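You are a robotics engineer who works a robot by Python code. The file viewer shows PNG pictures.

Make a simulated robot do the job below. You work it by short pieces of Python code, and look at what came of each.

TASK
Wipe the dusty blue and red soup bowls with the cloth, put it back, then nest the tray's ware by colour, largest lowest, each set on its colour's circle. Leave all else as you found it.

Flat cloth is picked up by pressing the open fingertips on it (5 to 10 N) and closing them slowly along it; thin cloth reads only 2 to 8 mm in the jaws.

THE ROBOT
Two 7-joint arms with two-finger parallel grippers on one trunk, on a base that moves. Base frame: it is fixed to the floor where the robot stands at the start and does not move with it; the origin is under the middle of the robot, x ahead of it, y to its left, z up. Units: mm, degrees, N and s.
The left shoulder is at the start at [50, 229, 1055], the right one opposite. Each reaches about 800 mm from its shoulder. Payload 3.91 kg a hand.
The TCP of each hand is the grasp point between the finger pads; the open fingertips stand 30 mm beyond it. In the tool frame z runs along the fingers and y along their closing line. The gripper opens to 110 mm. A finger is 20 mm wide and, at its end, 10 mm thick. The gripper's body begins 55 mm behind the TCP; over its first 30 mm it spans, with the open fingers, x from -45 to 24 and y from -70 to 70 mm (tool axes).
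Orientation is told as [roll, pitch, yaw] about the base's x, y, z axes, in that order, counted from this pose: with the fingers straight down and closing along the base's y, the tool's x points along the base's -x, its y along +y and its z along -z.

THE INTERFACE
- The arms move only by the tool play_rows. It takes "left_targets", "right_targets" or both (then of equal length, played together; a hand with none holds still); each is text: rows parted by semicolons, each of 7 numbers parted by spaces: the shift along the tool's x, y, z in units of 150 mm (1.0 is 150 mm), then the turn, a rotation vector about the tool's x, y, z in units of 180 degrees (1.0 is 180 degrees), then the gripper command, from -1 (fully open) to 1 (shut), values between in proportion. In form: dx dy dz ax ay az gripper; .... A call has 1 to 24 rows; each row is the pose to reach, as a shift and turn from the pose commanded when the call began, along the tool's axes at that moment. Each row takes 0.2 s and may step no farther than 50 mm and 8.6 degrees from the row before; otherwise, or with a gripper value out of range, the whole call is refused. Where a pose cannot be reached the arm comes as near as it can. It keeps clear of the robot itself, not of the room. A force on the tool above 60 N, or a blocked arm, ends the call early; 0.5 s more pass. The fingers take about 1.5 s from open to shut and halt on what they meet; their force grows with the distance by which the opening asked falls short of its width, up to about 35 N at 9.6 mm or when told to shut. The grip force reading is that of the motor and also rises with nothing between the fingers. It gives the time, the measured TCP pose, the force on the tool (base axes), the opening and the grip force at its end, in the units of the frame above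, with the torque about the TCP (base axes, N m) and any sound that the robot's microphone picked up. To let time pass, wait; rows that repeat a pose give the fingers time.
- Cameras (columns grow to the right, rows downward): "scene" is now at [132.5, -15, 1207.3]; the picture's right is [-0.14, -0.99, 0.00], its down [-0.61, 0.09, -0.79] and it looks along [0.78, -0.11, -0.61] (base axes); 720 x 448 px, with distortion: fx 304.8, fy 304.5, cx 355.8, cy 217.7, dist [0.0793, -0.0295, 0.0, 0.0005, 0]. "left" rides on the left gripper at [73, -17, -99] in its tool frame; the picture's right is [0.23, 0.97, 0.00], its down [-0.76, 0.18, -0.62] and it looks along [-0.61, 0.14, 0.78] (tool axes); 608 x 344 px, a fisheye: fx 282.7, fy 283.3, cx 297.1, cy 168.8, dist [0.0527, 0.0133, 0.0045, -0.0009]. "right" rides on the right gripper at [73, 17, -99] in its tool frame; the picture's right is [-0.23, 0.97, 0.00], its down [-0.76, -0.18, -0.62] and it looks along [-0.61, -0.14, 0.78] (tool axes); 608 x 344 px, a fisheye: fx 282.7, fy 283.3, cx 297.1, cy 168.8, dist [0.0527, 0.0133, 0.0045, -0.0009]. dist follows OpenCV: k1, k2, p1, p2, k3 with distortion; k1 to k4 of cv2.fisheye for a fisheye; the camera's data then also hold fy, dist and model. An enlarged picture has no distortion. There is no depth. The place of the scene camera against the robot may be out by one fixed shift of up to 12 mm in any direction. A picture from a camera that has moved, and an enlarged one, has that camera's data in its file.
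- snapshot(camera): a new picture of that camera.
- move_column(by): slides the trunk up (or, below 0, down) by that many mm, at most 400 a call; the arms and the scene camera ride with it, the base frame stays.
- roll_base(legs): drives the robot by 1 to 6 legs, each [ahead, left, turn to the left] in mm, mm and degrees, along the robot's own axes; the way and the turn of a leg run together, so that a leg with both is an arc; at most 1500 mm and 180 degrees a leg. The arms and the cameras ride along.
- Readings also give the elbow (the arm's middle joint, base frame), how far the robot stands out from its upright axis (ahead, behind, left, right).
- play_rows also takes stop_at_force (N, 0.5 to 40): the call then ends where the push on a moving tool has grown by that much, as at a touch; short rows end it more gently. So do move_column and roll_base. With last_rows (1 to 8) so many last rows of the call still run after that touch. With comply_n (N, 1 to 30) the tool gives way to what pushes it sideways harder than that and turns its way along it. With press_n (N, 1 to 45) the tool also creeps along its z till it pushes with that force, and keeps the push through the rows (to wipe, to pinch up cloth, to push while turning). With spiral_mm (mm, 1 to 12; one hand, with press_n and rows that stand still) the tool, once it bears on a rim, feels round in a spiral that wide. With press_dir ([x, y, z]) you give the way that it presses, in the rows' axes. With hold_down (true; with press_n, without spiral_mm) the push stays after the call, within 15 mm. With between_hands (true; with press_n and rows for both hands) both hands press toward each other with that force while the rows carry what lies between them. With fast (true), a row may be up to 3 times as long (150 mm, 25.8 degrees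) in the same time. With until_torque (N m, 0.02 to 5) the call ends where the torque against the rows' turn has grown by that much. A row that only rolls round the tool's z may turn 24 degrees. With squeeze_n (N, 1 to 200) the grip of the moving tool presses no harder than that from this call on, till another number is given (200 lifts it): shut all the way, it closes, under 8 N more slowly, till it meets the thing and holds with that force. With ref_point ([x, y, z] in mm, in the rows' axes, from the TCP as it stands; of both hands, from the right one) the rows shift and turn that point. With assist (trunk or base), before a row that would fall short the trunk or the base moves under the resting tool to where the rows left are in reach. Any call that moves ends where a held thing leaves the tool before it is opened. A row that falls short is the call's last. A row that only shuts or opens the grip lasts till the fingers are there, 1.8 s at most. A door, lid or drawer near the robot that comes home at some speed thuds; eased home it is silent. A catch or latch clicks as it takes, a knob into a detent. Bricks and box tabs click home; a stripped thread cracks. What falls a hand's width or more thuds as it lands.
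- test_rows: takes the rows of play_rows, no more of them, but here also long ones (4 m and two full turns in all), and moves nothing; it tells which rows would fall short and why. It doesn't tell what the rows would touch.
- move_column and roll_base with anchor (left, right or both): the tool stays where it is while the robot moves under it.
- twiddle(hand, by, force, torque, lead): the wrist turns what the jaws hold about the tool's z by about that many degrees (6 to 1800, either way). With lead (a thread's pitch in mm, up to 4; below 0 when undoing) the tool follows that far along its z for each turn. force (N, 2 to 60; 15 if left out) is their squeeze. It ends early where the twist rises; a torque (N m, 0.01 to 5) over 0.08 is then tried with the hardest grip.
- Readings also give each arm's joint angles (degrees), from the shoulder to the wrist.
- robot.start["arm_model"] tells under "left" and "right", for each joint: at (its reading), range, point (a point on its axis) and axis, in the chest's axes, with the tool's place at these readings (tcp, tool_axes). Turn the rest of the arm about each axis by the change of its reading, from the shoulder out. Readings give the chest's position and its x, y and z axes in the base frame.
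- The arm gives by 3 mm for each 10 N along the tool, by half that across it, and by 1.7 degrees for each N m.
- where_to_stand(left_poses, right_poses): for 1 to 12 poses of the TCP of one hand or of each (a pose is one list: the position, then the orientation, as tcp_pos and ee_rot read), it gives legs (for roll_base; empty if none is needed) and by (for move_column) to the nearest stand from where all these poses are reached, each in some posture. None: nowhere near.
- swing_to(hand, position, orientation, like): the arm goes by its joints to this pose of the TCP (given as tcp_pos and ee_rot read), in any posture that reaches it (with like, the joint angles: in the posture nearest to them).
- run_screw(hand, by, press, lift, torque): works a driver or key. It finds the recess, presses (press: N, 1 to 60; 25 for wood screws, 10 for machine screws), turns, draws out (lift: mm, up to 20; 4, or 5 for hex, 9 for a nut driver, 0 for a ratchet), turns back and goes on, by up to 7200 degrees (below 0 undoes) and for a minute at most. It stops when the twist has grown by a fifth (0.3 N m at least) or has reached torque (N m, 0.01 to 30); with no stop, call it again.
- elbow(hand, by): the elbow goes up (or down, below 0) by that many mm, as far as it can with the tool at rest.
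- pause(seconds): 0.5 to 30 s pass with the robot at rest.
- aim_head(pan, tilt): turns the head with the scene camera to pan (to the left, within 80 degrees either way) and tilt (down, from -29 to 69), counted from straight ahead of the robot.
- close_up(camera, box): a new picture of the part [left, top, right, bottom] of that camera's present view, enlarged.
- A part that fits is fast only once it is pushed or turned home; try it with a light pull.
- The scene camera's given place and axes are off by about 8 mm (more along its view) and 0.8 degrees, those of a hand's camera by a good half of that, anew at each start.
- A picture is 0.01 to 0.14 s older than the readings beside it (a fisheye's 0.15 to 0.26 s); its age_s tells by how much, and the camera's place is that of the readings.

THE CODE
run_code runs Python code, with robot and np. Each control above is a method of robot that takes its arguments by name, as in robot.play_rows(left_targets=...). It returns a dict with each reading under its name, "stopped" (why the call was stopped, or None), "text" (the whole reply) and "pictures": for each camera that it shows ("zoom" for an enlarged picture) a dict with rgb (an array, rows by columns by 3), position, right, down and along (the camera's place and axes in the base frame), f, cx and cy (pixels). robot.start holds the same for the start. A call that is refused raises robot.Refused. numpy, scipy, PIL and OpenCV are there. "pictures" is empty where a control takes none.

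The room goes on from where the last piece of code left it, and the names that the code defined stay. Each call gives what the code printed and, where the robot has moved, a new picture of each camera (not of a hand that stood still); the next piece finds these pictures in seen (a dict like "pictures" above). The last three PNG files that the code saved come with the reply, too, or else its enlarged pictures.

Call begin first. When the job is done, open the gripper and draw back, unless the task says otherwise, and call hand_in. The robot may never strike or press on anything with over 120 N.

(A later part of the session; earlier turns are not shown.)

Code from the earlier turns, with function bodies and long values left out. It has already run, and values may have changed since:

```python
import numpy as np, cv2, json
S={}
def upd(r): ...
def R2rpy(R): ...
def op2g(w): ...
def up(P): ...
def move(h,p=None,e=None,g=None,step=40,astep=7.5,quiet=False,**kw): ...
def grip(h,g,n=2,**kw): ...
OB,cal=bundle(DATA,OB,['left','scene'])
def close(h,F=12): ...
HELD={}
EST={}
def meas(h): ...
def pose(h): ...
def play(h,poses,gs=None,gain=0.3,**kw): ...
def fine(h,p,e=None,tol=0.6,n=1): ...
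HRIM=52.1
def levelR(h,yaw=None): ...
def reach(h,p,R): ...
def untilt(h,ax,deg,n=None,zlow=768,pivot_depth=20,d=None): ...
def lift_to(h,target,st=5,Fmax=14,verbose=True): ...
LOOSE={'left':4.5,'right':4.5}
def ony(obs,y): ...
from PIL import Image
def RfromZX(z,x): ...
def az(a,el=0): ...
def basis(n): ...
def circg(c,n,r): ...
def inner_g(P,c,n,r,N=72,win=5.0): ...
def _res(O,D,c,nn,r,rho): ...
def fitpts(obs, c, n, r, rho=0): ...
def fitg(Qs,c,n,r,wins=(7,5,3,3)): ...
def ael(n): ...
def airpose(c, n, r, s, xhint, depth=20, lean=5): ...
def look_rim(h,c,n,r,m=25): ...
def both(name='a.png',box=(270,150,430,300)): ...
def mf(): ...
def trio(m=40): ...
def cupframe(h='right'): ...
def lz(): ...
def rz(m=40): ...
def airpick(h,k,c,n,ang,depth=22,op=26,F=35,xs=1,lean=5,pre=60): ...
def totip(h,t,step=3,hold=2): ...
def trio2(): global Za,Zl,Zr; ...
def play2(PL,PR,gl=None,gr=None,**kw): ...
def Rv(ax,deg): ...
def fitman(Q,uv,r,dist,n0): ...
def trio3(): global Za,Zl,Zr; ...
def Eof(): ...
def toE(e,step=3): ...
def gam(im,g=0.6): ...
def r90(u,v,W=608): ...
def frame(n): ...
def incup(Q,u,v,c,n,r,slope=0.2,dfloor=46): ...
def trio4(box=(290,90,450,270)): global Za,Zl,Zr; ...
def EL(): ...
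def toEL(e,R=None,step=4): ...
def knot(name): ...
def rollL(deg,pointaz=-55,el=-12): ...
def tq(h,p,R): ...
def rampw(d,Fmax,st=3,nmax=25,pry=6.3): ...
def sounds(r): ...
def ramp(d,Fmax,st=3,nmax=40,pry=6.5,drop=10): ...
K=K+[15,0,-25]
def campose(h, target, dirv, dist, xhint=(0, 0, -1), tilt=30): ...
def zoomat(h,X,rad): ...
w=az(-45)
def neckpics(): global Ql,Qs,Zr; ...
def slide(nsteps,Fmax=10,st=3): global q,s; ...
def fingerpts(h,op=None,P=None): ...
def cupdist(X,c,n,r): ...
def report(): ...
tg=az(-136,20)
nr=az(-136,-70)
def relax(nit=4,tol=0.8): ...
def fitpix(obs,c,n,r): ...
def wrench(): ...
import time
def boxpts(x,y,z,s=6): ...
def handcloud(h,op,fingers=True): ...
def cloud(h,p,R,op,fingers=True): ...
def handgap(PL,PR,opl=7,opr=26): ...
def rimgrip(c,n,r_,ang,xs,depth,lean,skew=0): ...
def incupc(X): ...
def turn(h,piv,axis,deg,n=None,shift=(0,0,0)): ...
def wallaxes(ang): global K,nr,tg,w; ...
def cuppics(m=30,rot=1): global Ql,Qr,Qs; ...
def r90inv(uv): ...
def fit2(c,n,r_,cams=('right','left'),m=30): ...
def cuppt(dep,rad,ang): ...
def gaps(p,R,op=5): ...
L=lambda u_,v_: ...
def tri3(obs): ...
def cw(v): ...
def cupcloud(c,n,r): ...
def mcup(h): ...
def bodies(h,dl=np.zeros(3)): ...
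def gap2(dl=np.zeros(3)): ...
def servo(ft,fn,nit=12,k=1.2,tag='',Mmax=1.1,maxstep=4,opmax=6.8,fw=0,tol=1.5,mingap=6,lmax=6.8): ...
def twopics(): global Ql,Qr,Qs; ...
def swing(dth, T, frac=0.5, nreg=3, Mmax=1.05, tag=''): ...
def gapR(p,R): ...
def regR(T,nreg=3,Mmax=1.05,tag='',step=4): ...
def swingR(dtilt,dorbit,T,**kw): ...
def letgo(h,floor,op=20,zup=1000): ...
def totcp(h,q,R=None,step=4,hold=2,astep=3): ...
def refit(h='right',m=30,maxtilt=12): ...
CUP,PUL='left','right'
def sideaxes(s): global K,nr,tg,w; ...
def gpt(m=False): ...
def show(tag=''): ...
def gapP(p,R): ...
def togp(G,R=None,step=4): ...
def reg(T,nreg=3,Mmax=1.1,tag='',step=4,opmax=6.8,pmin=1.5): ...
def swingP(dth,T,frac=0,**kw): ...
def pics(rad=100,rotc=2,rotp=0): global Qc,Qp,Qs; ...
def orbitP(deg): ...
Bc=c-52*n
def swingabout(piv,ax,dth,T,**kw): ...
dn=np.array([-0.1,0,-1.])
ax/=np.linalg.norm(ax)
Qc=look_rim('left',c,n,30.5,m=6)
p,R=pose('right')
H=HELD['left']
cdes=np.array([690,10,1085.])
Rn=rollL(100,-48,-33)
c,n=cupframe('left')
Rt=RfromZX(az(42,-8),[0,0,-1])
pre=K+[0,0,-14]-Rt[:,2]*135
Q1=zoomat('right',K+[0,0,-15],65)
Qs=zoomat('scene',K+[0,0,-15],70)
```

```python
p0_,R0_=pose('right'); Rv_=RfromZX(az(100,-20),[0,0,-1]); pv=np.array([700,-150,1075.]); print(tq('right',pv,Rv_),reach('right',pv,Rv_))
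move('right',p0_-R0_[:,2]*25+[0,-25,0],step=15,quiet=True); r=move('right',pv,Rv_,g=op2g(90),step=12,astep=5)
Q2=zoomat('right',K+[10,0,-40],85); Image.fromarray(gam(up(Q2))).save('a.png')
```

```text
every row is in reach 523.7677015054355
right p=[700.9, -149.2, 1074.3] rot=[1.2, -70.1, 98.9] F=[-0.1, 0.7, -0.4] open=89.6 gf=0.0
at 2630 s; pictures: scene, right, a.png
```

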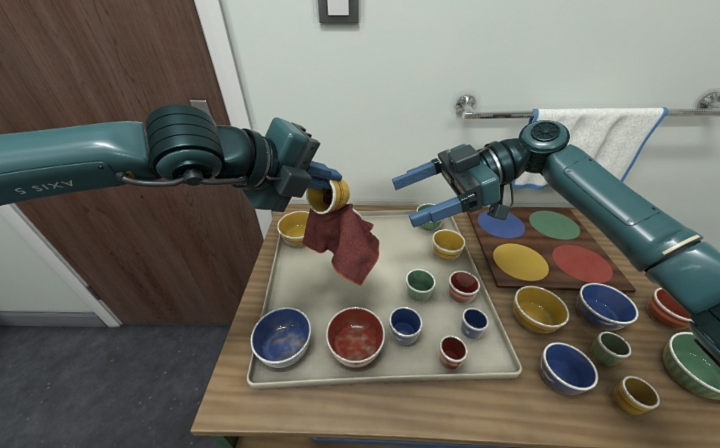

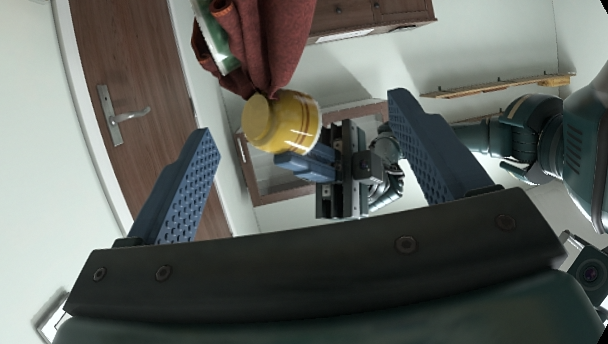

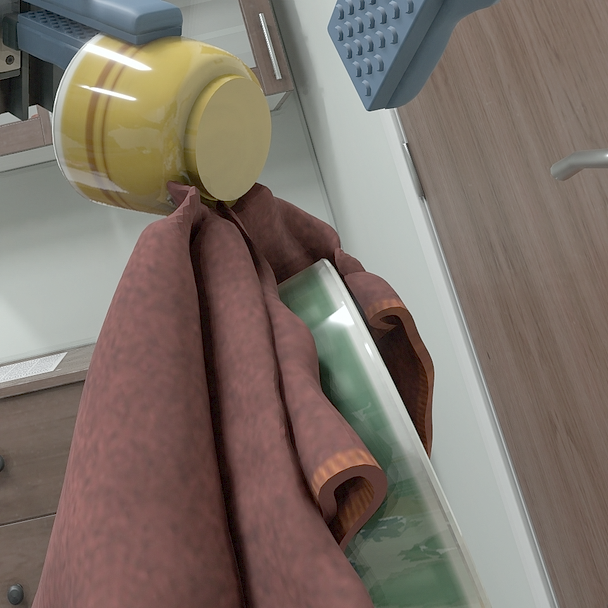

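```python
Qs=zoomat('scene',K+[0,0,-15],70)
U=lambda u_,v_:(607-u_,607-v_)
uv2=[U(*x) for x in [(322,263),(335,275),(360,320),(390,390),(420,455),(450,530),(480,595)]]; uvs=[(455,210),(480,228),(500,252),(512,272)]
for a0 in (-10,15,35):
    c_,n_,e=fitpix([(Q2,uv2),(Qs,uvs)],K+[50,5,-65],az(a0,22),46.5); print(c_,ael(n_),e)
cG2,nG2=c_,n_
X=circg(cG2,nG2,48.8); top=X[X[:,2].argmax()]; Bt=np.array([az(42),az(132),[0,0,1]]); print('G2 top',Bt@(top-K))
for nm,o_ in (('near end',[(Q2,U(172,185)),(Q1,U(296,157))]),('near tip',[(Q2,U(192,188)),(Q1,U(355,158)),(Qs,(450,181))])):
    X,e=tri3(o_); print(nm,Bt@(X-K),e)
for opn in (36,44):
  for ro in (0,20):
    zt=az(42,-4); Rt=Rv(zt,ro)@RfromZX(zt,[0,0,-1])
    for dz in (-16,-20):
        pt=K+[0,0,dz]+zt*(20-30); Xc=cloud('right',pt,Rt,opn); print(opn,ro,dz,'x',ael(Rt[:,0]),'Y4 %.1f'%cupdist(Xc,*cupframe('left'),30.5)[0].min(),'G2 %.1f'%cupdist(Xc,cG2,nG2,46.5)[0].min(),'hands %.0f'%handgap(pose('left'),(pt,Rt),5,opn))
```

```text
[747.8  -14.29 979.34] [-4.5  8.4] 1.4781430558672326
[748.29 -16.58 980.13] [-10.4   9.8] 1.0389421119586437
[748.2  -15.89 981.39] [-10.3   9.9] 0.968082060586762
G2 top [ 18.7  -17.23 -14.62]
near end [-21.98  -4.11  12.13] [0.2, 0.2]
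near tip [-24.38 -15.71   8.98] [0.6, 0.9, 0.7]
36 0 -16 x [-138.  -86.] Y4 8.5 G2 -7.2 hands 45
36 0 -20 x [-138.  -86.] Y4 12.4 G2 -9.7 hands 49
36 20 -16 x [142.8 -69.6] Y4 0.3 G2 -11.5 hands 38
36 20 -20 x [142.8 -69.6] Y4 4.2 G2 -14.4 hands 42
44 0 -16 x [-138.  -86.] Y4 9.4 G2 -5.9 hands 46
44 0 -20 x [-138.  -86.] Y4 13.3 G2 -8.6 hands 49
44 20 -16 x [142.8 -69.6] Y4 -0.2 G2 -11.1 hands 38
44 20 -20 x [142.8 -69.6] Y4 3.7 G2 -14.1 hands 42
at 2630 s; pictures: 3162_zoom.png
```

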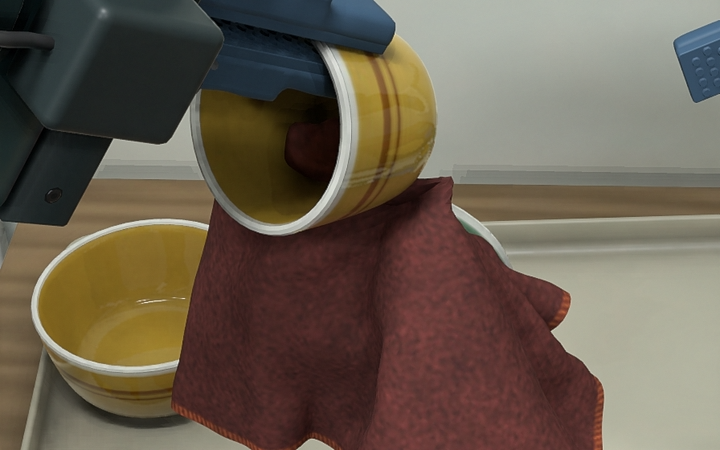

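```python
best=[]
for a0 in (42,55,68):
  for el_ in (-4,6):
    zt=az(a0,el_); Rt=RfromZX(zt,[0,0,-1])
    for dz in (-11,-14):
      for al in (0,6):
        for lat in (-6,0):
            pt=K+[0,0,dz]+zt*(al-30)+az(a0+90)*lat; Xc=cloud('right',pt,Rt,38)
            g1=cupdist(Xc,*cupframe('left'),30.5)[0].min(); g2=cupdist(Xc,cG2,nG2,46.5)[0].min(); Xc=cloud('right',pt,Rt,10); g3=cupdist(Xc,*cupframe('left'),30.5)[0].min(); g4=cupdist(Xc,cG2,nG2,46.5)[0].min()
            best.append((round(min(g1,g2,g3,g4),1),a0,el_,dz,al,lat,np.round([g1,g2,g3,g4],1).tolist()))
for b in sorted(best,reverse=True)[:12]: print(b)
```

```text
(np.float64(0.4), 42, -4, -11, 0, 0, [4.8, 0.4, 0.4, 0.9])
(np.float64(0.4), 42, -4, -11, 0, -6, [3.5, 0.4, 0.4, 0.5])
(np.float64(-0.5), 42, 6, -11, 0, 0, [5.0, -0.5, 0.9, 0.2])
(np.float64(-0.5), 42, 6, -11, 0, -6, [3.6, -0.5, 0.4, -0.3])
(np.float64(-2.1), 42, -4, -14, 0, 0, [7.7, -2.1, 2.1, -1.8])
(np.float64(-2.1), 42, -4, -14, 0, -6, [6.4, -2.1, 3.3, -2.1])
(np.float64(-2.2), 55, -4, -11, 0, 0, [5.0, -2.2, 0.8, -0.5])
(np.float64(-2.4), 55, -4, -11, 0, -6, [3.6, -2.4, 0.2, -1.7])
(np.float64(-2.4), 42, 6, -11, 6, -6, [3.5, -2.0, 0.2, -2.4])
(np.float64(-2.7), 42, 6, -11, 6, 0, [4.9, -2.7, 0.9, -1.6])
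(np.float64(-2.8), 68, -4, -11, 0, 0, [5.4, -2.8, 0.4, -1.6])
(np.float64(-2.9), 42, -4, -11, 6, 0, [4.8, -2.9, 0.4, -1.9])
at 2630 s; pictures: none, as the robot has not moved
```

```python
zt=az(42,-4); Rt=RfromZX(zt,[0,0,-1]); pt=K+[0,0,-13]+zt*(-2-30)+az(132)*(-7)
move('right',[640,-140,1055],RfromZX(az(60,-8),[0,0,-1]),step=15,astep=5,quiet=True)
move('right',pt-zt*60,Rt,g=op2g(48),step=12,astep=5,quiet=True); fine('right',pt-zt*60,Rt); totcp('right',pt,Rt,step=4); print(mf())
Q1=zoomat('right',K+[0,0,-10],55); A=gam(up(Q1))
close('right',35); print(mf())
Q1=zoomat('right',K+[0,0,-10],55); Image.fromarray(np.hstack([A,gam(up(Q1))])).save('a.png')
Qs=zoomat('scene',K+[0,0,-15],70); Image.fromarray(gam(Qs['rgb'])).save('b.png')
```

```text
(array([ 0.1 , -0.12, -2.48]), array([-0.19,  0.02,  0.21]))
right p=[694.1, -39.2, 1033.1] rot=[0.0, -85.7, 42.0] F=[-1.6, 1.5, 0.2] open=8.1 gf=25.1
(array([ 1.55, -0.58, -0.76]), array([-1.65,  0.94,  0.15]))
at 2641 s; pictures: scene, right, a.png, b.png
```

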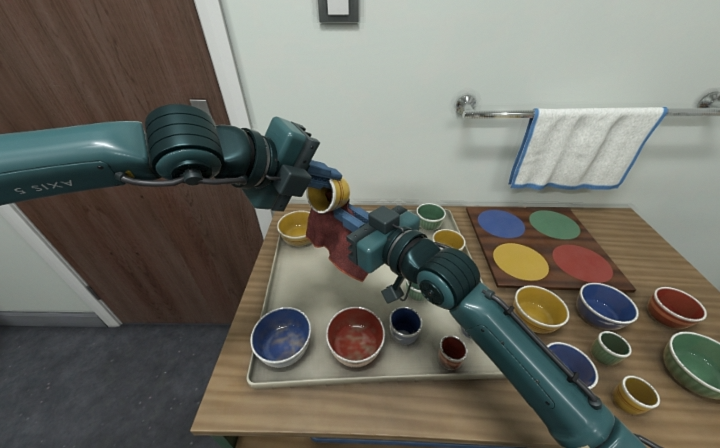

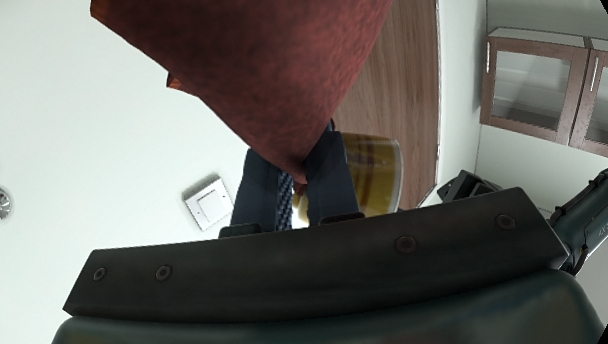

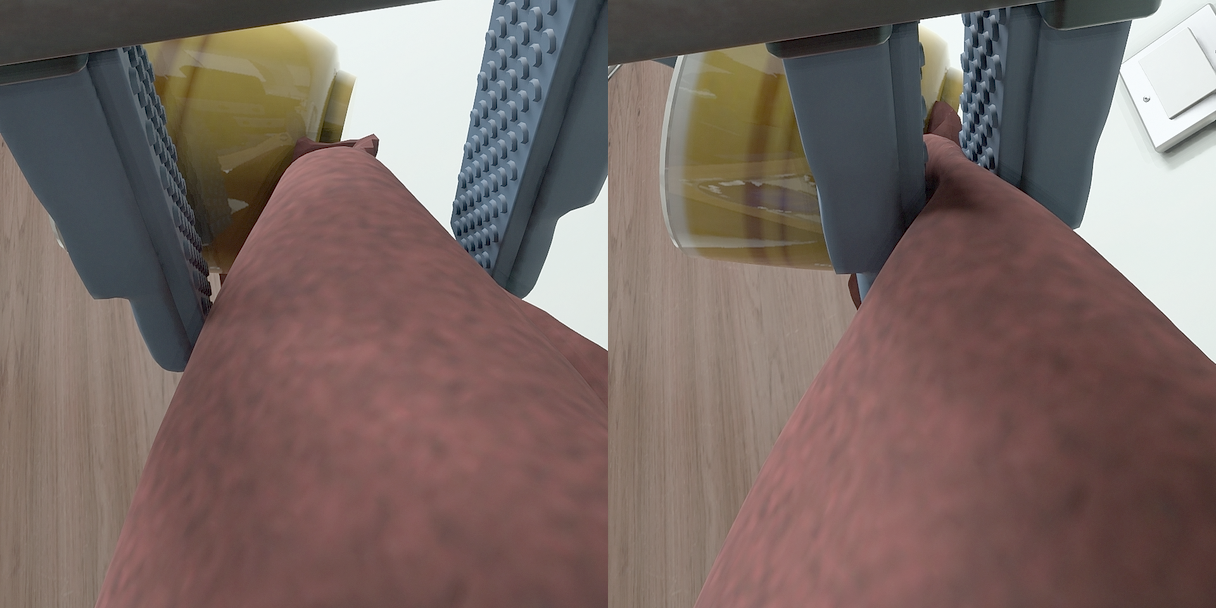

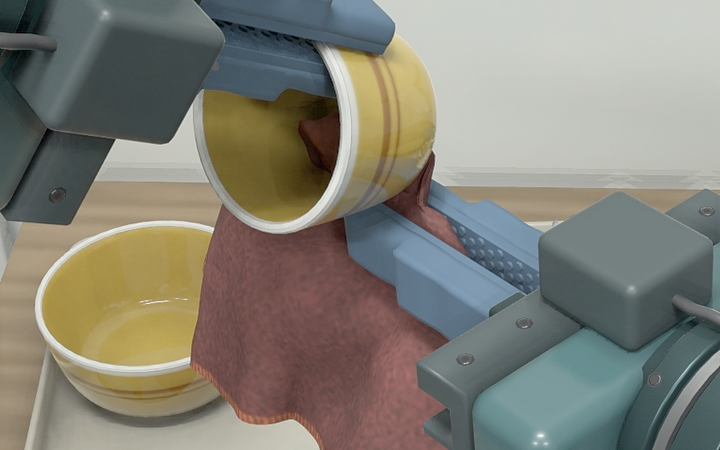

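```python
LOOSE['left']=LOOSE['right']=60; GP=np.array([-10,0,15.]); sideaxes([0,0,-1])
def cgap(dl=np.zeros(3)):
    p,R=meas(PUL); return float(cupdist(cloud(PUL,p+dl,R,S[PUL+'_opening']),*mcup(CUP))[0].min())
def servoP(ft,fn,nit=10,k=1.2,tag='',Mmax=1.1,maxstep=4,opmax=6.8,fw=0,tol=1.5,mingap=1.5,pmin=1.5):
    for i in range(nit):
        f,M=show(tag+' cg %.1f'%cgap()); e=ft*tg+fn*nr+fw*w-f
        if np.linalg.norm(e)<tol: return True
        if np.linalg.norm(M)>Mmax or S[CUP+'_opening']>opmax or S[PUL+'_opening']<pmin: print('limit'); return False
        dl=e*k; dl*=min(1,maxstep/np.linalg.norm(dl)); g1=cgap(dl*0.5)
        if g1<mingap and g1<cgap(): dl=dl+nr*min(2,mingap-g1)
        p,R=pose(PUL); r=play(PUL,[(p+dl,R)]*2,gain=0)
        if r['stopped'] or 'out of reach' in r['text']: print('STOP/SHORT',r['text'][:200]); return False
    return True
ok=servoP(0,12,nit=7,tag='a') and servoP(5,16,nit=7,tag='b')
def npics():
    global Qs,Qc,Qp
    c,n=cupframe(CUP); Qs=zoomat('scene',K+[0,0,-10],65); Image.fromarray(gam(Qs['rgb'])).save('a.png')
    Qc=look_rim(CUP,c,n,OB[HELD[CUP]['k']][3],m=22); A=gam(np.ascontiguousarray(np.rot90(Qc['rgb'],1)),0.5)
    Qp=zoomat(PUL,K+20*tg,45); Image.fromarray(np.hstack([A,gam(up(Qp))])).save('b.png')
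npics()
```

```text
a cg 3.6 ft -1.6 fn -0.8 fw -0.7 M [-0.09 -0.01  0.08] op cup 5.0 pul 8.1 gf 25 gap 5 G-K t -4 n 1 w 17 L 17
a cg 4.2 ft -1.8 fn 4.0 fw -0.5 M [ 0.05 -0.05  0.02] op cup 5.0 pul 8.2 gf 26 gap 5 G-K t -3 n 3 w 17 L 18
a cg 6.1 ft -1.4 fn 6.9 fw -0.7 M [ 0.07 -0.1  -0.01] op cup 5.0 pul 8.1 gf 25 gap 8 G-K t -4 n 7 w 17 L 19
a cg 5.5 ft -1.1 fn 9.7 fw -0.4 M [ 0.18 -0.09  0.01] op cup 5.0 pul 8.1 gf 24 gap 6 G-K t -4 n 7 w 17 L 19
a cg 5.7 ft -0.3 fn 11.0 fw 0.4 M [ 0.36 -0.2   0.01] op cup 5.0 pul 8.1 gf 25 gap 7 G-K t -3 n 8 w 18 L 20
b cg 5.7 ft -0.1 fn 11.2 fw 0.3 M [ 0.31 -0.16 -0.04] op cup 5.0 pul 8.1 gf 25 gap 7 G-K t -3 n 8 w 18 L 20
b cg 5.2 ft 1.7 fn 13.1 fw 0.3 M [ 0.44 -0.23 -0.04] op cup 5.0 pul 8.1 gf 24 gap 8 G-K t -0 n 11 w 18 L 22
b cg 5.4 ft 3.6 fn 13.4 fw 0.5 M [ 0.58 -0.22 -0.03] op cup 5.1 pul 8.1 gf 25 gap 8 G-K t 2 n 12 w 17 L 21
b cg 8.4 ft 4.7 fn 15.2 fw 0.2 M [ 0.68 -0.21 -0.05] op cup 5.1 pul 8.2 gf 24 gap 12 G-K t 3 n 15 w 18 L 23
at 2656 s; pictures: scene, right, left, a.png, b.png
```

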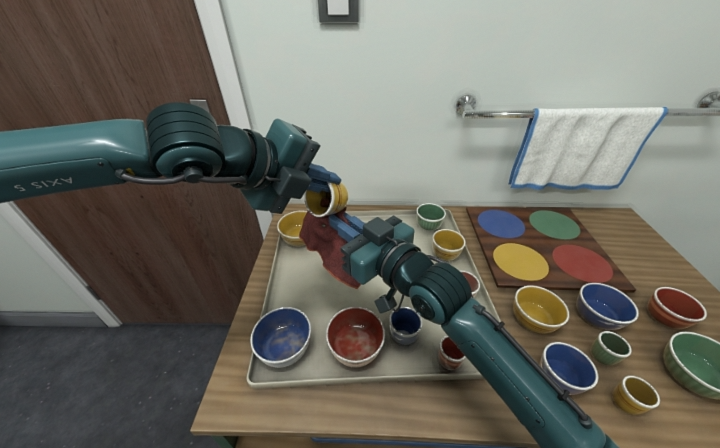

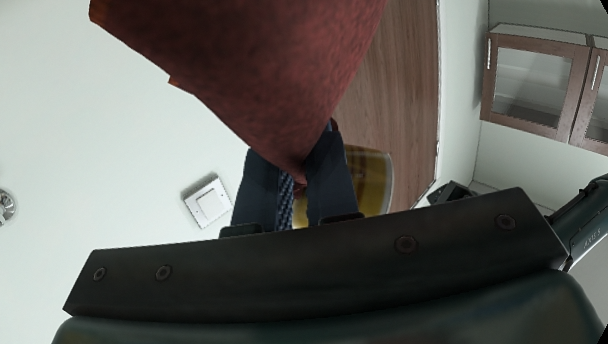

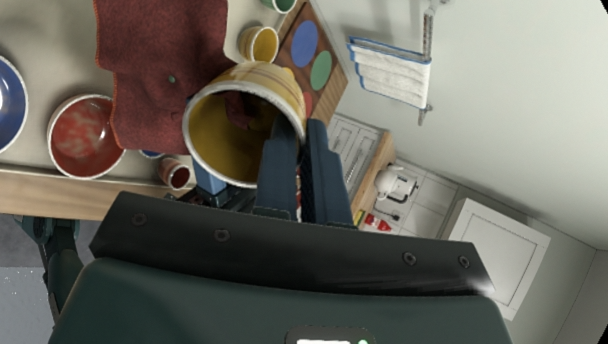

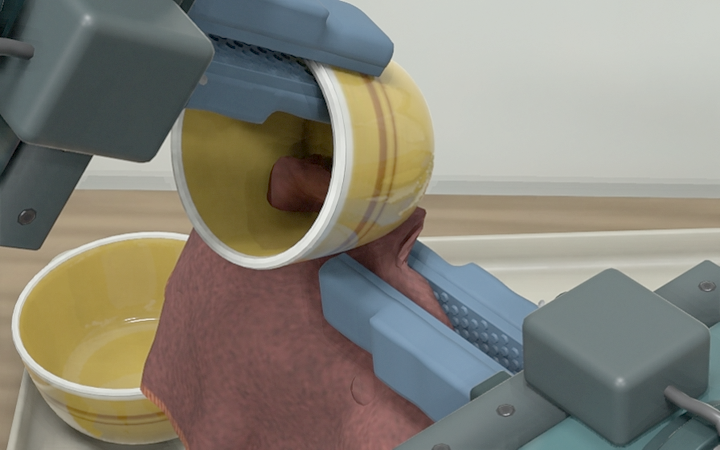

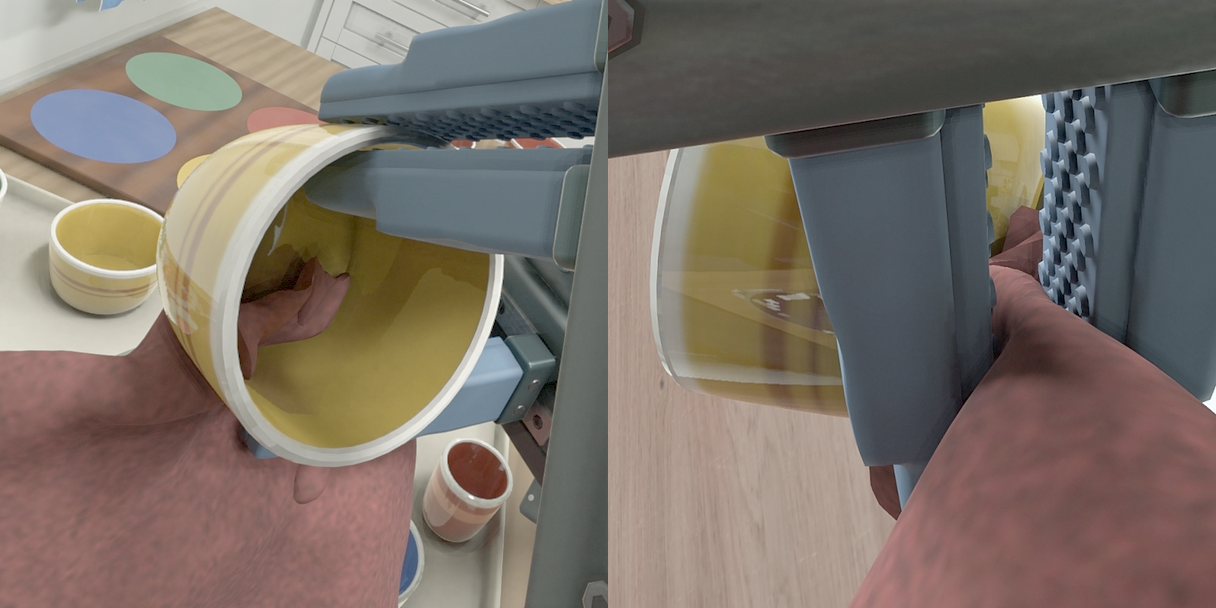

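```python
ok=servoP(8.5,12,nit=6,tag='a') and servoP(12,9,nit=8,tag='b'); refit('left'); npics()
```

```text
a cg 8.8 ft 4.3 fn 14.8 fw 0.1 M [ 0.68 -0.2  -0.01] op cup 5.1 pul 8.1 gf 25 gap 12 G-K t 3 n 15 w 18 L 24
a cg 7.0 ft 6.5 fn 13.1 fw -0.2 M [ 0.75 -0.25 -0.  ] op cup 5.1 pul 8.2 gf 24 gap 10 G-K t 4 n 13 w 16 L 21
a cg 6.4 ft 8.4 fn 11.8 fw -0.0 M [ 0.81 -0.3   0.  ] op cup 5.2 pul 8.2 gf 26 gap 9 G-K t 6 n 12 w 19 L 23
b cg 6.4 ft 8.4 fn 12.0 fw -0.2 M [ 0.79 -0.28 -0.  ] op cup 5.6 pul 8.2 gf 25 gap 9 G-K t 6 n 12 w 19 L 23
b cg 7.5 ft 10.0 fn 10.3 fw 0.1 M [ 0.86 -0.33 -0.02] op cup 5.7 pul 8.2 gf 25 gap 11 G-K t 8 n 13 w 19 L 24
b cg 6.9 ft 10.8 fn 8.6 fw -0.1 M [ 0.87 -0.22  0.03] op cup 5.5 pul 7.6 gf 24 gap 9 G-K t 11 n 12 w 19 L 25
refit left shift 1.4 tilt 2.8 62 0.03
at 2667 s; pictures: scene, right, left, a.png, b.png
```

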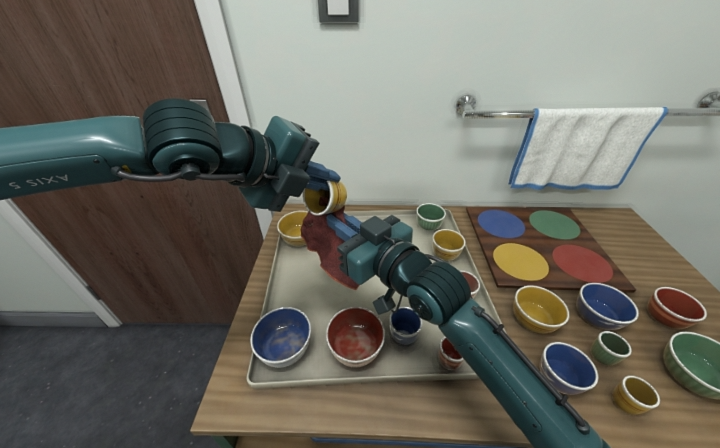

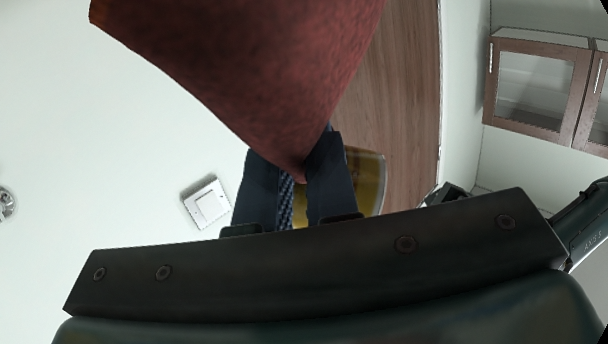

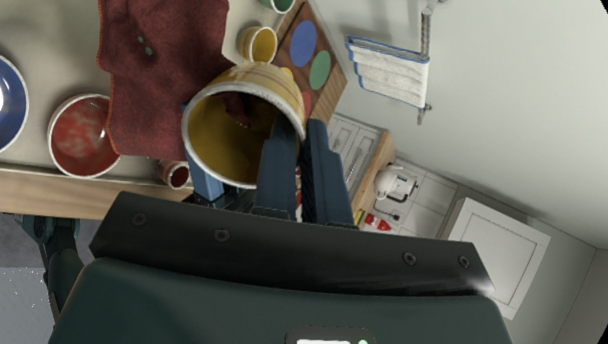

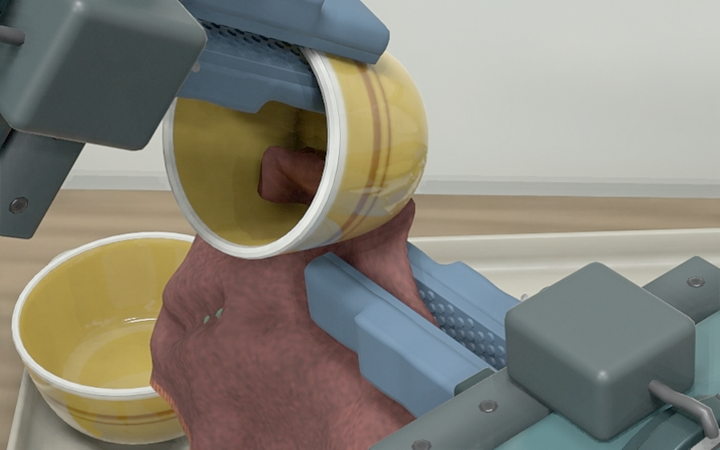

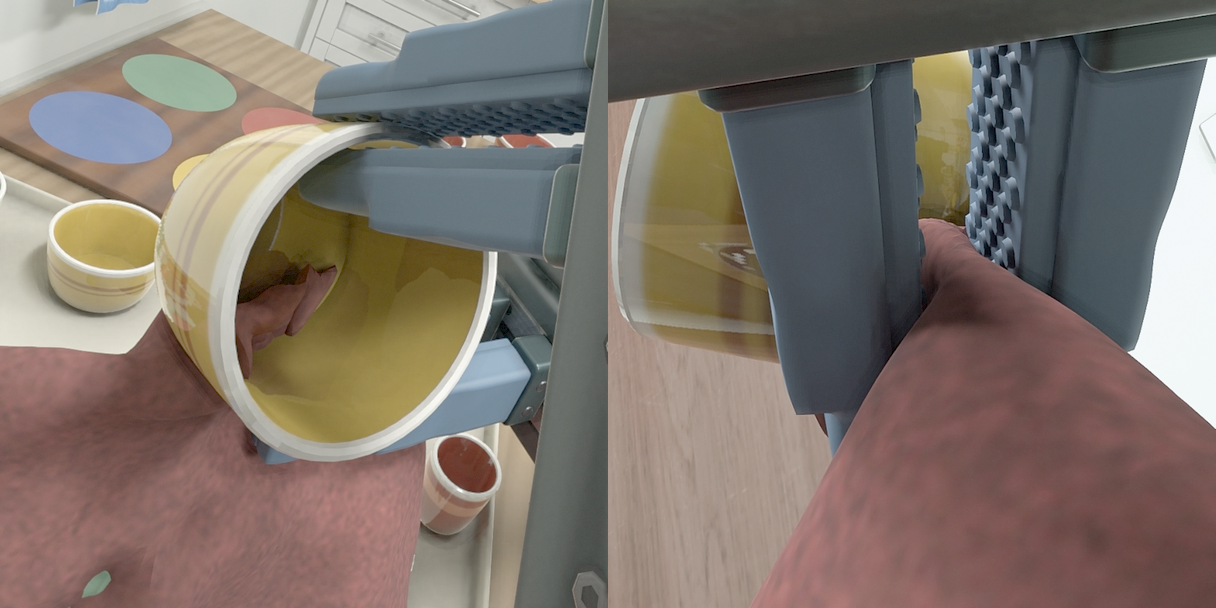

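```python
sideaxes([0,0,-1])
ok=servoP(2,21,nit=8,tag='a',maxstep=5) and servoP(7,19,nit=5,tag='b') and servoP(11.5,13,nit=6,tag='c'); refit('left'); npics()
```

```text
a cg 5.6 ft 10.4 fn 9.1 fw 0.1 M [ 0.89 -0.25  0.05] op cup 5.5 pul 7.6 gf 24 gap 8 G-K t 7 n 10 w 19 L 22
a cg 6.3 ft 8.0 fn 11.9 fw -0.2 M [ 0.83 -0.23  0.05] op cup 5.5 pul 7.6 gf 24 gap 10 G-K t 5 n 13 w 16 L 21
a cg 7.4 ft 5.5 fn 14.8 fw 0.1 M [ 0.77 -0.2   0.02] op cup 5.6 pul 7.9 gf 24 gap 11 G-K t 4 n 16 w 17 L 24
a cg 7.4 ft 3.7 fn 17.2 fw 0.1 M [ 0.7  -0.18  0.02] op cup 5.1 pul 7.9 gf 24 gap 11 G-K t 3 n 17 w 17 L 24
a cg 7.8 ft 2.4 fn 20.9 fw -0.0 M [ 0.73 -0.18  0.  ] op cup 5.1 pul 7.9 gf 24 gap 11 G-K t 2 n 19 w 17 L 26
b cg 7.9 ft 3.0 fn 20.8 fw -0.0 M [ 0.74 -0.18  0.05] op cup 5.1 pul 7.9 gf 24 gap 11 G-K t 2 n 19 w 17 L 26
b cg 7.2 ft 5.5 fn 20.1 fw 0.2 M [ 0.84 -0.24  0.02] op cup 5.3 pul 7.9 gf 24 gap 11 G-K t 3 n 19 w 17 L 25
b cg 8.3 ft 6.4 fn 18.7 fw 0.2 M [ 0.88 -0.25  0.04] op cup 5.3 pul 7.9 gf 24 gap 12 G-K t 3 n 19 w 18 L 26
c cg 8.2 ft 6.3 fn 18.8 fw 0.1 M [ 0.92 -0.23  0.04] op cup 5.3 pul 7.9 gf 25 gap 12 G-K t 3 n 19 w 18 L 26
c cg 8.3 ft 7.2 fn 16.0 fw -0.0 M [ 0.82 -0.23 -0.  ] op cup 5.4 pul 7.9 gf 25 gap 12 G-K t 7 n 18 w 17 L 26
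c cg 6.3 ft 9.6 fn 14.0 fw -0.4 M [ 0.93 -0.23 -0.  ] op cup 5.9 pul 8.0 gf 25 gap 9 G-K t 8 n 15 w 17 L 24
c cg 6.9 ft 9.0 fn 13.6 fw -0.2 M [ 0.78 -0.21  0.  ] op cup 5.8 pul 8.1 gf 26 gap 9 G-K t 11 n 14 w 17 L 25
c cg 7.2 ft 10.8 fn 12.8 fw -0.1 M [ 0.89 -0.28 -0.05] op cup 5.8 pul 8.6 gf 27 gap 11 G-K t 13 n 16 w 17 L 27
refit left shift 0.3 tilt 0.3 61 0.04
at 2686 s; pictures: scene, right, a.png, b.png
```

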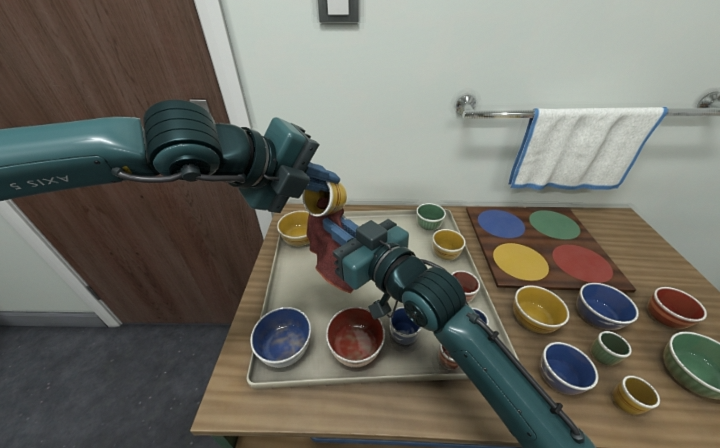

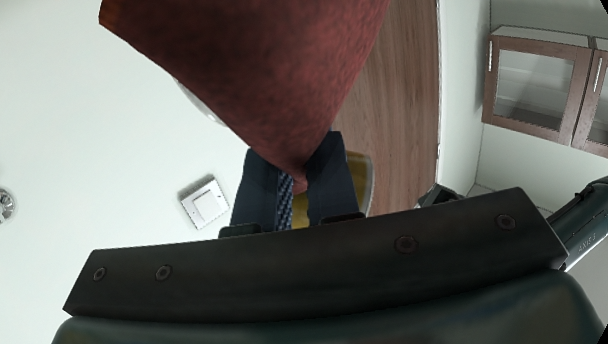

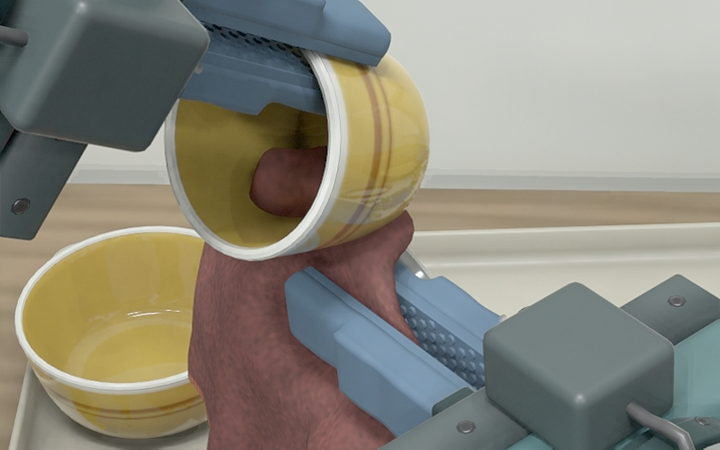

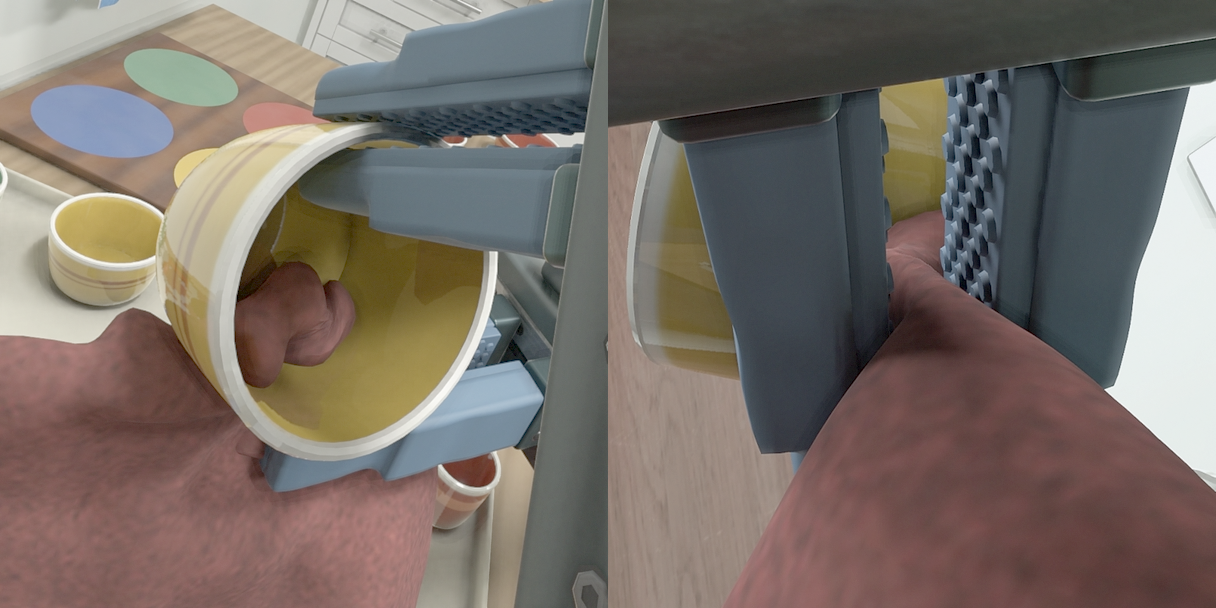

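```python
def slide(nit,ft=11,fn=8,st=4,tag=''):
    for i in range(nit):
        f,M=show(tag+' cg %.1f hg %.0f'%(cgap(),handgap(meas('left'),meas('right'),5,8)))
        if np.linalg.norm(M)>1.1 or S[CUP+'_opening']>6.8 or S[PUL+'_opening']<2: print('limit'); return False
        if np.linalg.norm(f)<1.0: print('free?'); return True
        dl=tg*np.clip((ft-f@tg)*1.2,-st,st)+nr*np.clip((fn-f@nr)*0.8,-2,2)+w*np.clip(-f@w*0.8,-2,2)
        if cgap(dl)<3: dl+=nr*(3-cgap(dl))
        p,R=pose(PUL); pm,Rm=meas(PUL); P_=(pm+dl,Rm)
        if (handgap(meas('left'),P_,5,8) if PUL=='right' else handgap(P_,meas('right'),8,5))<7: print('hands near'); return False
        r=play(PUL,[(p+dl,R)]*2,gain=0)
        if r['stopped'] or 'out of reach' in r['text']: print('STOP/SHORT',r['text'][:200]); return False
    return True
slide(8,ft=13,fn=8); npics()
```

```text
cg 7.4 hg 52 ft 10.9 fn 12.8 fw -0.2 M [ 0.88 -0.23 -0.04] op cup 5.8 pul 8.6 gf 26 gap 11 G-K t 13 n 16 w 17 L 27
 cg 6.6 hg 50 ft 10.1 fn 11.7 fw 0.3 M [ 0.81 -0.25  0.03] op cup 5.8 pul 8.3 gf 25 gap 9 G-K t 15 n 15 w 18 L 28
 cg 6.8 hg 49 ft 12.2 fn 10.0 fw 0.4 M [ 0.89 -0.25 -0.02] op cup 5.9 pul 8.3 gf 26 gap 8 G-K t 19 n 14 w 18 L 30
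 cg 8.2 hg 46 ft 1.4 fn 10.1 fw -0.0 M [ 0.15  0.04 -0.05] op cup 4.8 pul 7.5 gf 23 gap 8 G-K t 25 n 10 w 17 L 32
 cg 6.6 hg 45 ft 3.0 fn 8.8 fw -0.1 M [ 0.31 -0.02 -0.04] op cup 4.8 pul 7.5 gf 24 gap 8 G-K t 29 n 10 w 17 L 35
 cg 6.4 hg 44 ft 4.9 fn 9.8 fw -0.1 M [ 0.39 -0.02 -0.03] op cup 4.8 pul 7.9 gf 24 gap 7 G-K t 33 n 10 w 18 L 39
 cg 6.1 hg 43 ft 3.4 fn 7.9 fw -0.4 M [ 0.2  -0.05 -0.03] op cup 4.8 pul 7.8 gf 23 gap 8 G-K t 36 n 9 w 17 L 40
 cg 7.0 hg 44 ft 5.6 fn 7.7 fw -0.3 M [ 0.25 -0.07  0.  ] op cup 4.8 pul 7.9 gf 23 gap 8 G-K t 39 n 9 w 16 L 43
at 2701 s; pictures: scene, right, left, a.png, b.png
```

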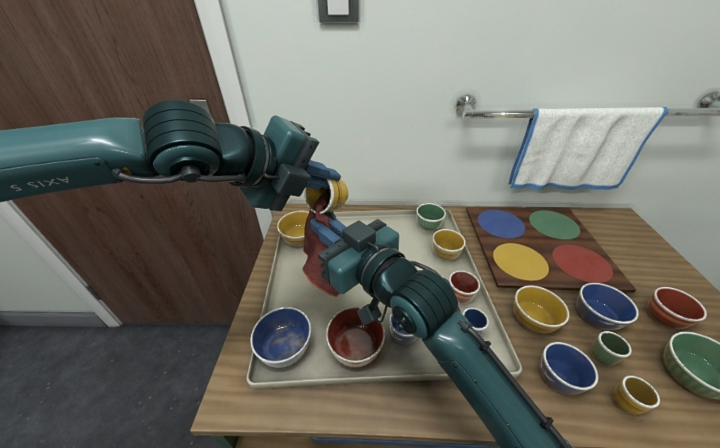

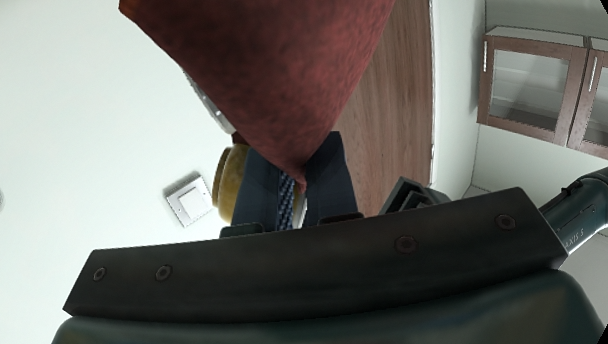

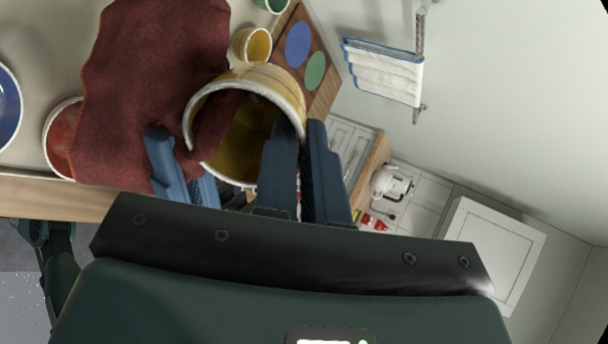

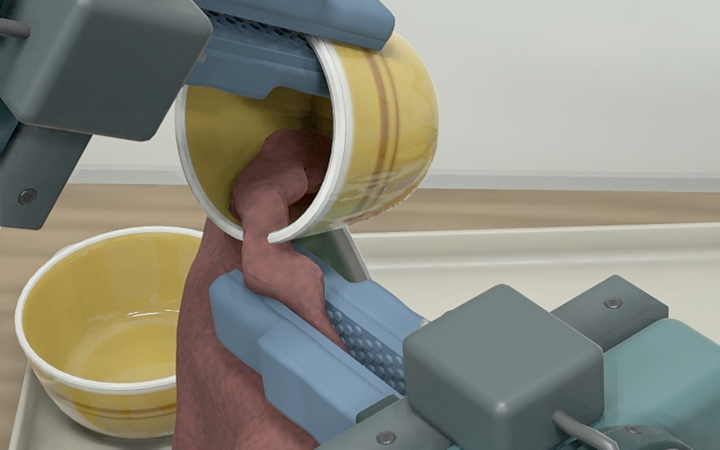

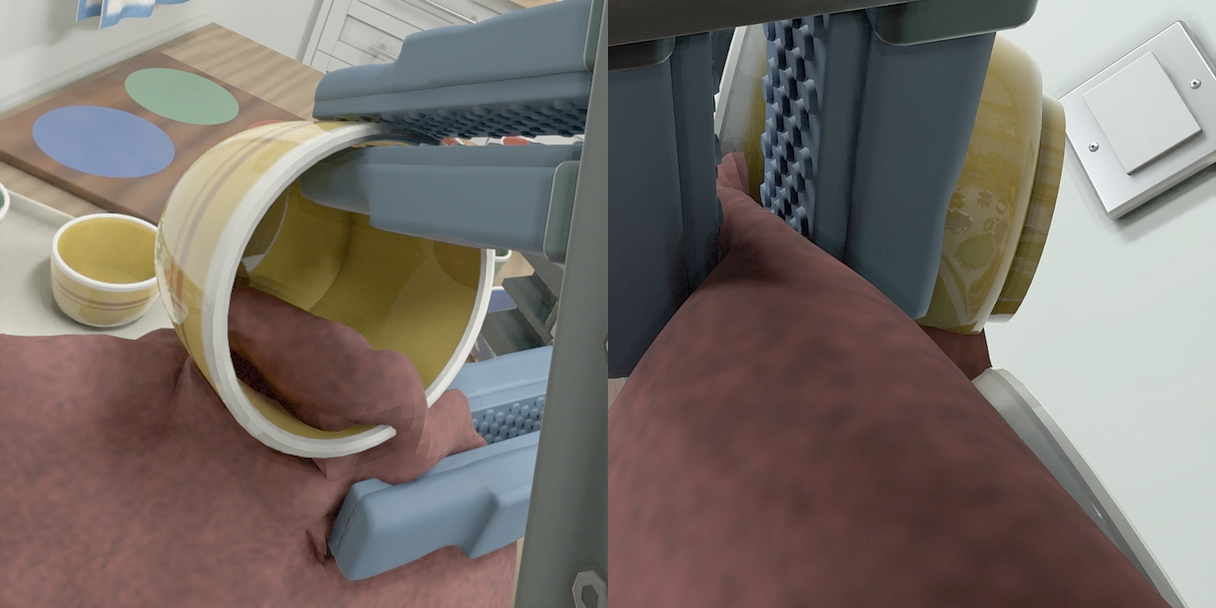

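```python
slide(9,ft=13,fn=7); npics()
```

```text
cg 7.6 hg 45 ft 7.3 fn 7.6 fw -0.5 M [ 0.42 -0.04 -0.03] op cup 4.8 pul 7.6 gf 24 gap 8 G-K t 41 n 10 w 17 L 46
 cg 10.9 hg 49 ft 1.3 fn 4.7 fw 0.5 M [-0.01 -0.   -0.06] op cup 4.8 pul 7.3 gf 22 gap 11 G-K t 50 n 12 w 16 L 54
 cg 9.4 hg 48 ft 1.1 fn 4.6 fw 0.4 M [-0.01  0.01 -0.09] op cup 4.8 pul 7.6 gf 22 gap 10 G-K t 55 n 13 w 17 L 59
 cg 12.7 hg 49 ft 1.8 fn 4.9 fw 0.4 M [ 0.08  0.01 -0.07] op cup 4.8 pul 7.6 gf 22 gap 14 G-K t 59 n 16 w 17 L 63
 cg 12.1 hg 47 ft 2.6 fn 5.9 fw 0.3 M [ 0.1   0.04 -0.06] op cup 4.8 pul 7.7 gf 24 gap 13 G-K t 61 n 16 w 15 L 65
 cg 12.7 hg 45 ft 3.3 fn 4.8 fw 2.0 M [ 0.06  0.01 -0.22] op cup 4.8 pul 7.6 gf 22 gap 14 G-K t 66 n 16 w 16 L 70
 cg 19.3 hg 43 ft 0.6 fn 1.9 fw -0.1 M [-0.    0.01 -0.06] op cup 4.8 pul 7.3 gf 22 gap 20 G-K t 71 n 20 w 14 L 76
 cg 21.8 hg 42 ft 0.1 fn -0.1 fw 0.3 M [ 0.01 -0.03  0.01] op cup 4.8 pul 7.2 gf 22 gap 23 G-K t 75 n 22 w 14 L 80
free?
at 2715 s; pictures: scene, right, a.png, b.png
```

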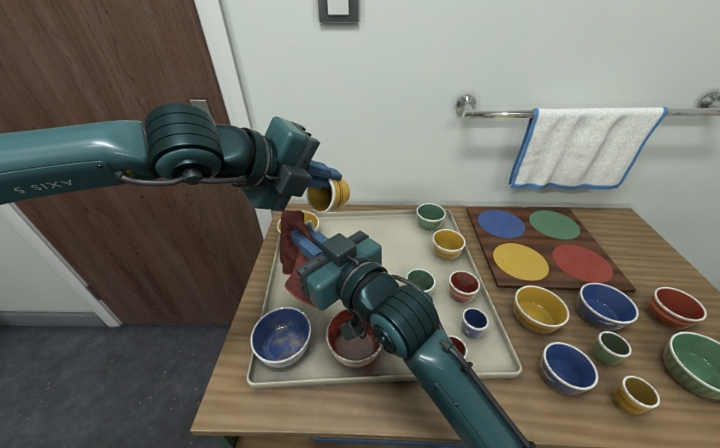

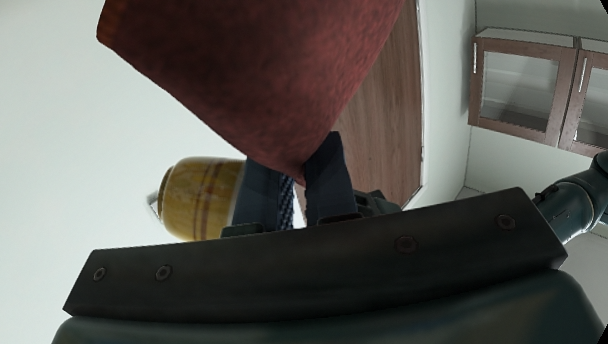

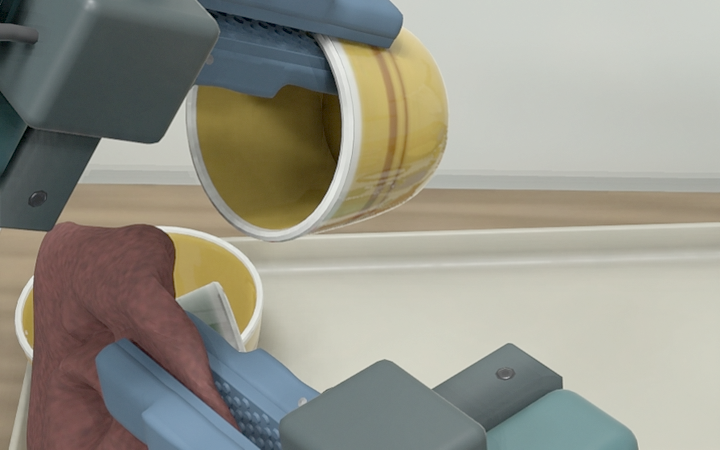

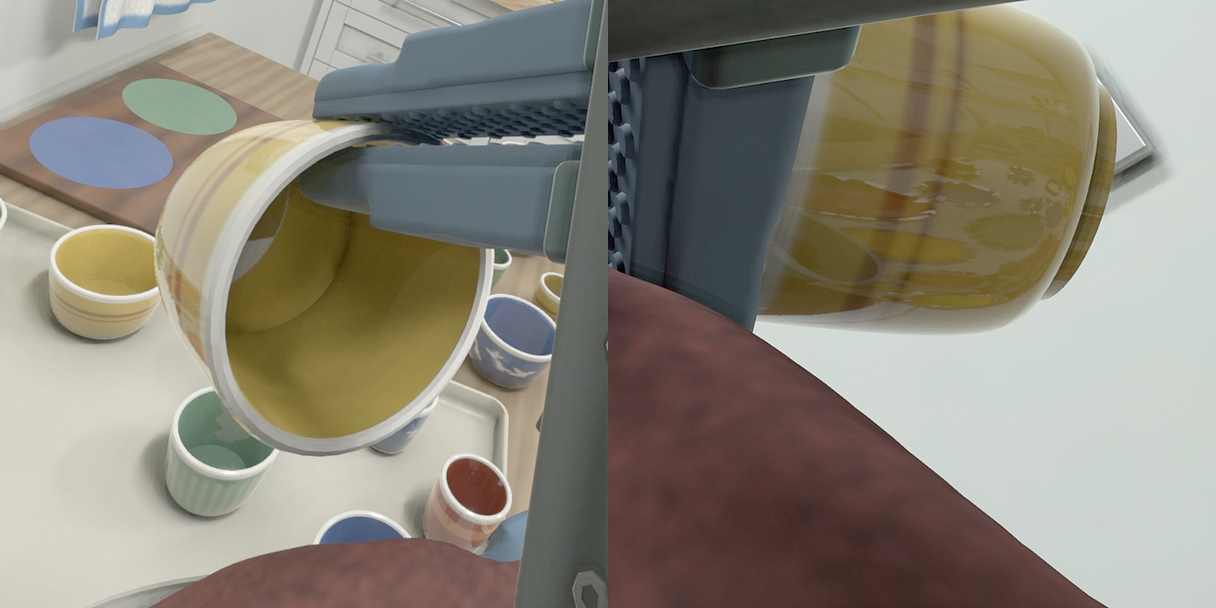

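```python
print(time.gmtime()[3:5]); LOOSE['left']=7; LOOSE['right']=4.5; EST['left']=meas('left'); EST['right']=meas('right')
p,R=pose('left'); totcp('left',p+[0,0,45],R,step=5)
p,R=pose('right'); totcp('right',[690,-150,1075],R,step=5); print(mf())
refit('left'); H=HELD['left']; H['R']=pose('left')[1]; R1=levelR('left'); print(R2rpy(R1))
t=np.array([755,112,764.4+HRIM])-R1@H['c']; print(t,reach('left',t,R1),tq('left',[t[0],t[1],1050],R1))
```

```text
(10, 25)
(array([ 0.04,  0.17, -0.73]), array([ 0.1 , -0.13, -1.82]))
refit left shift 1.3 tilt 2.7 60 0.04
[  -8.58   -3.17 -146.7 ]
[771.43  88.24 820.29] 627.5493194096589 every row is in reach
at 2727 s; pictures: scene, right, left, 3300_zoom.png
```

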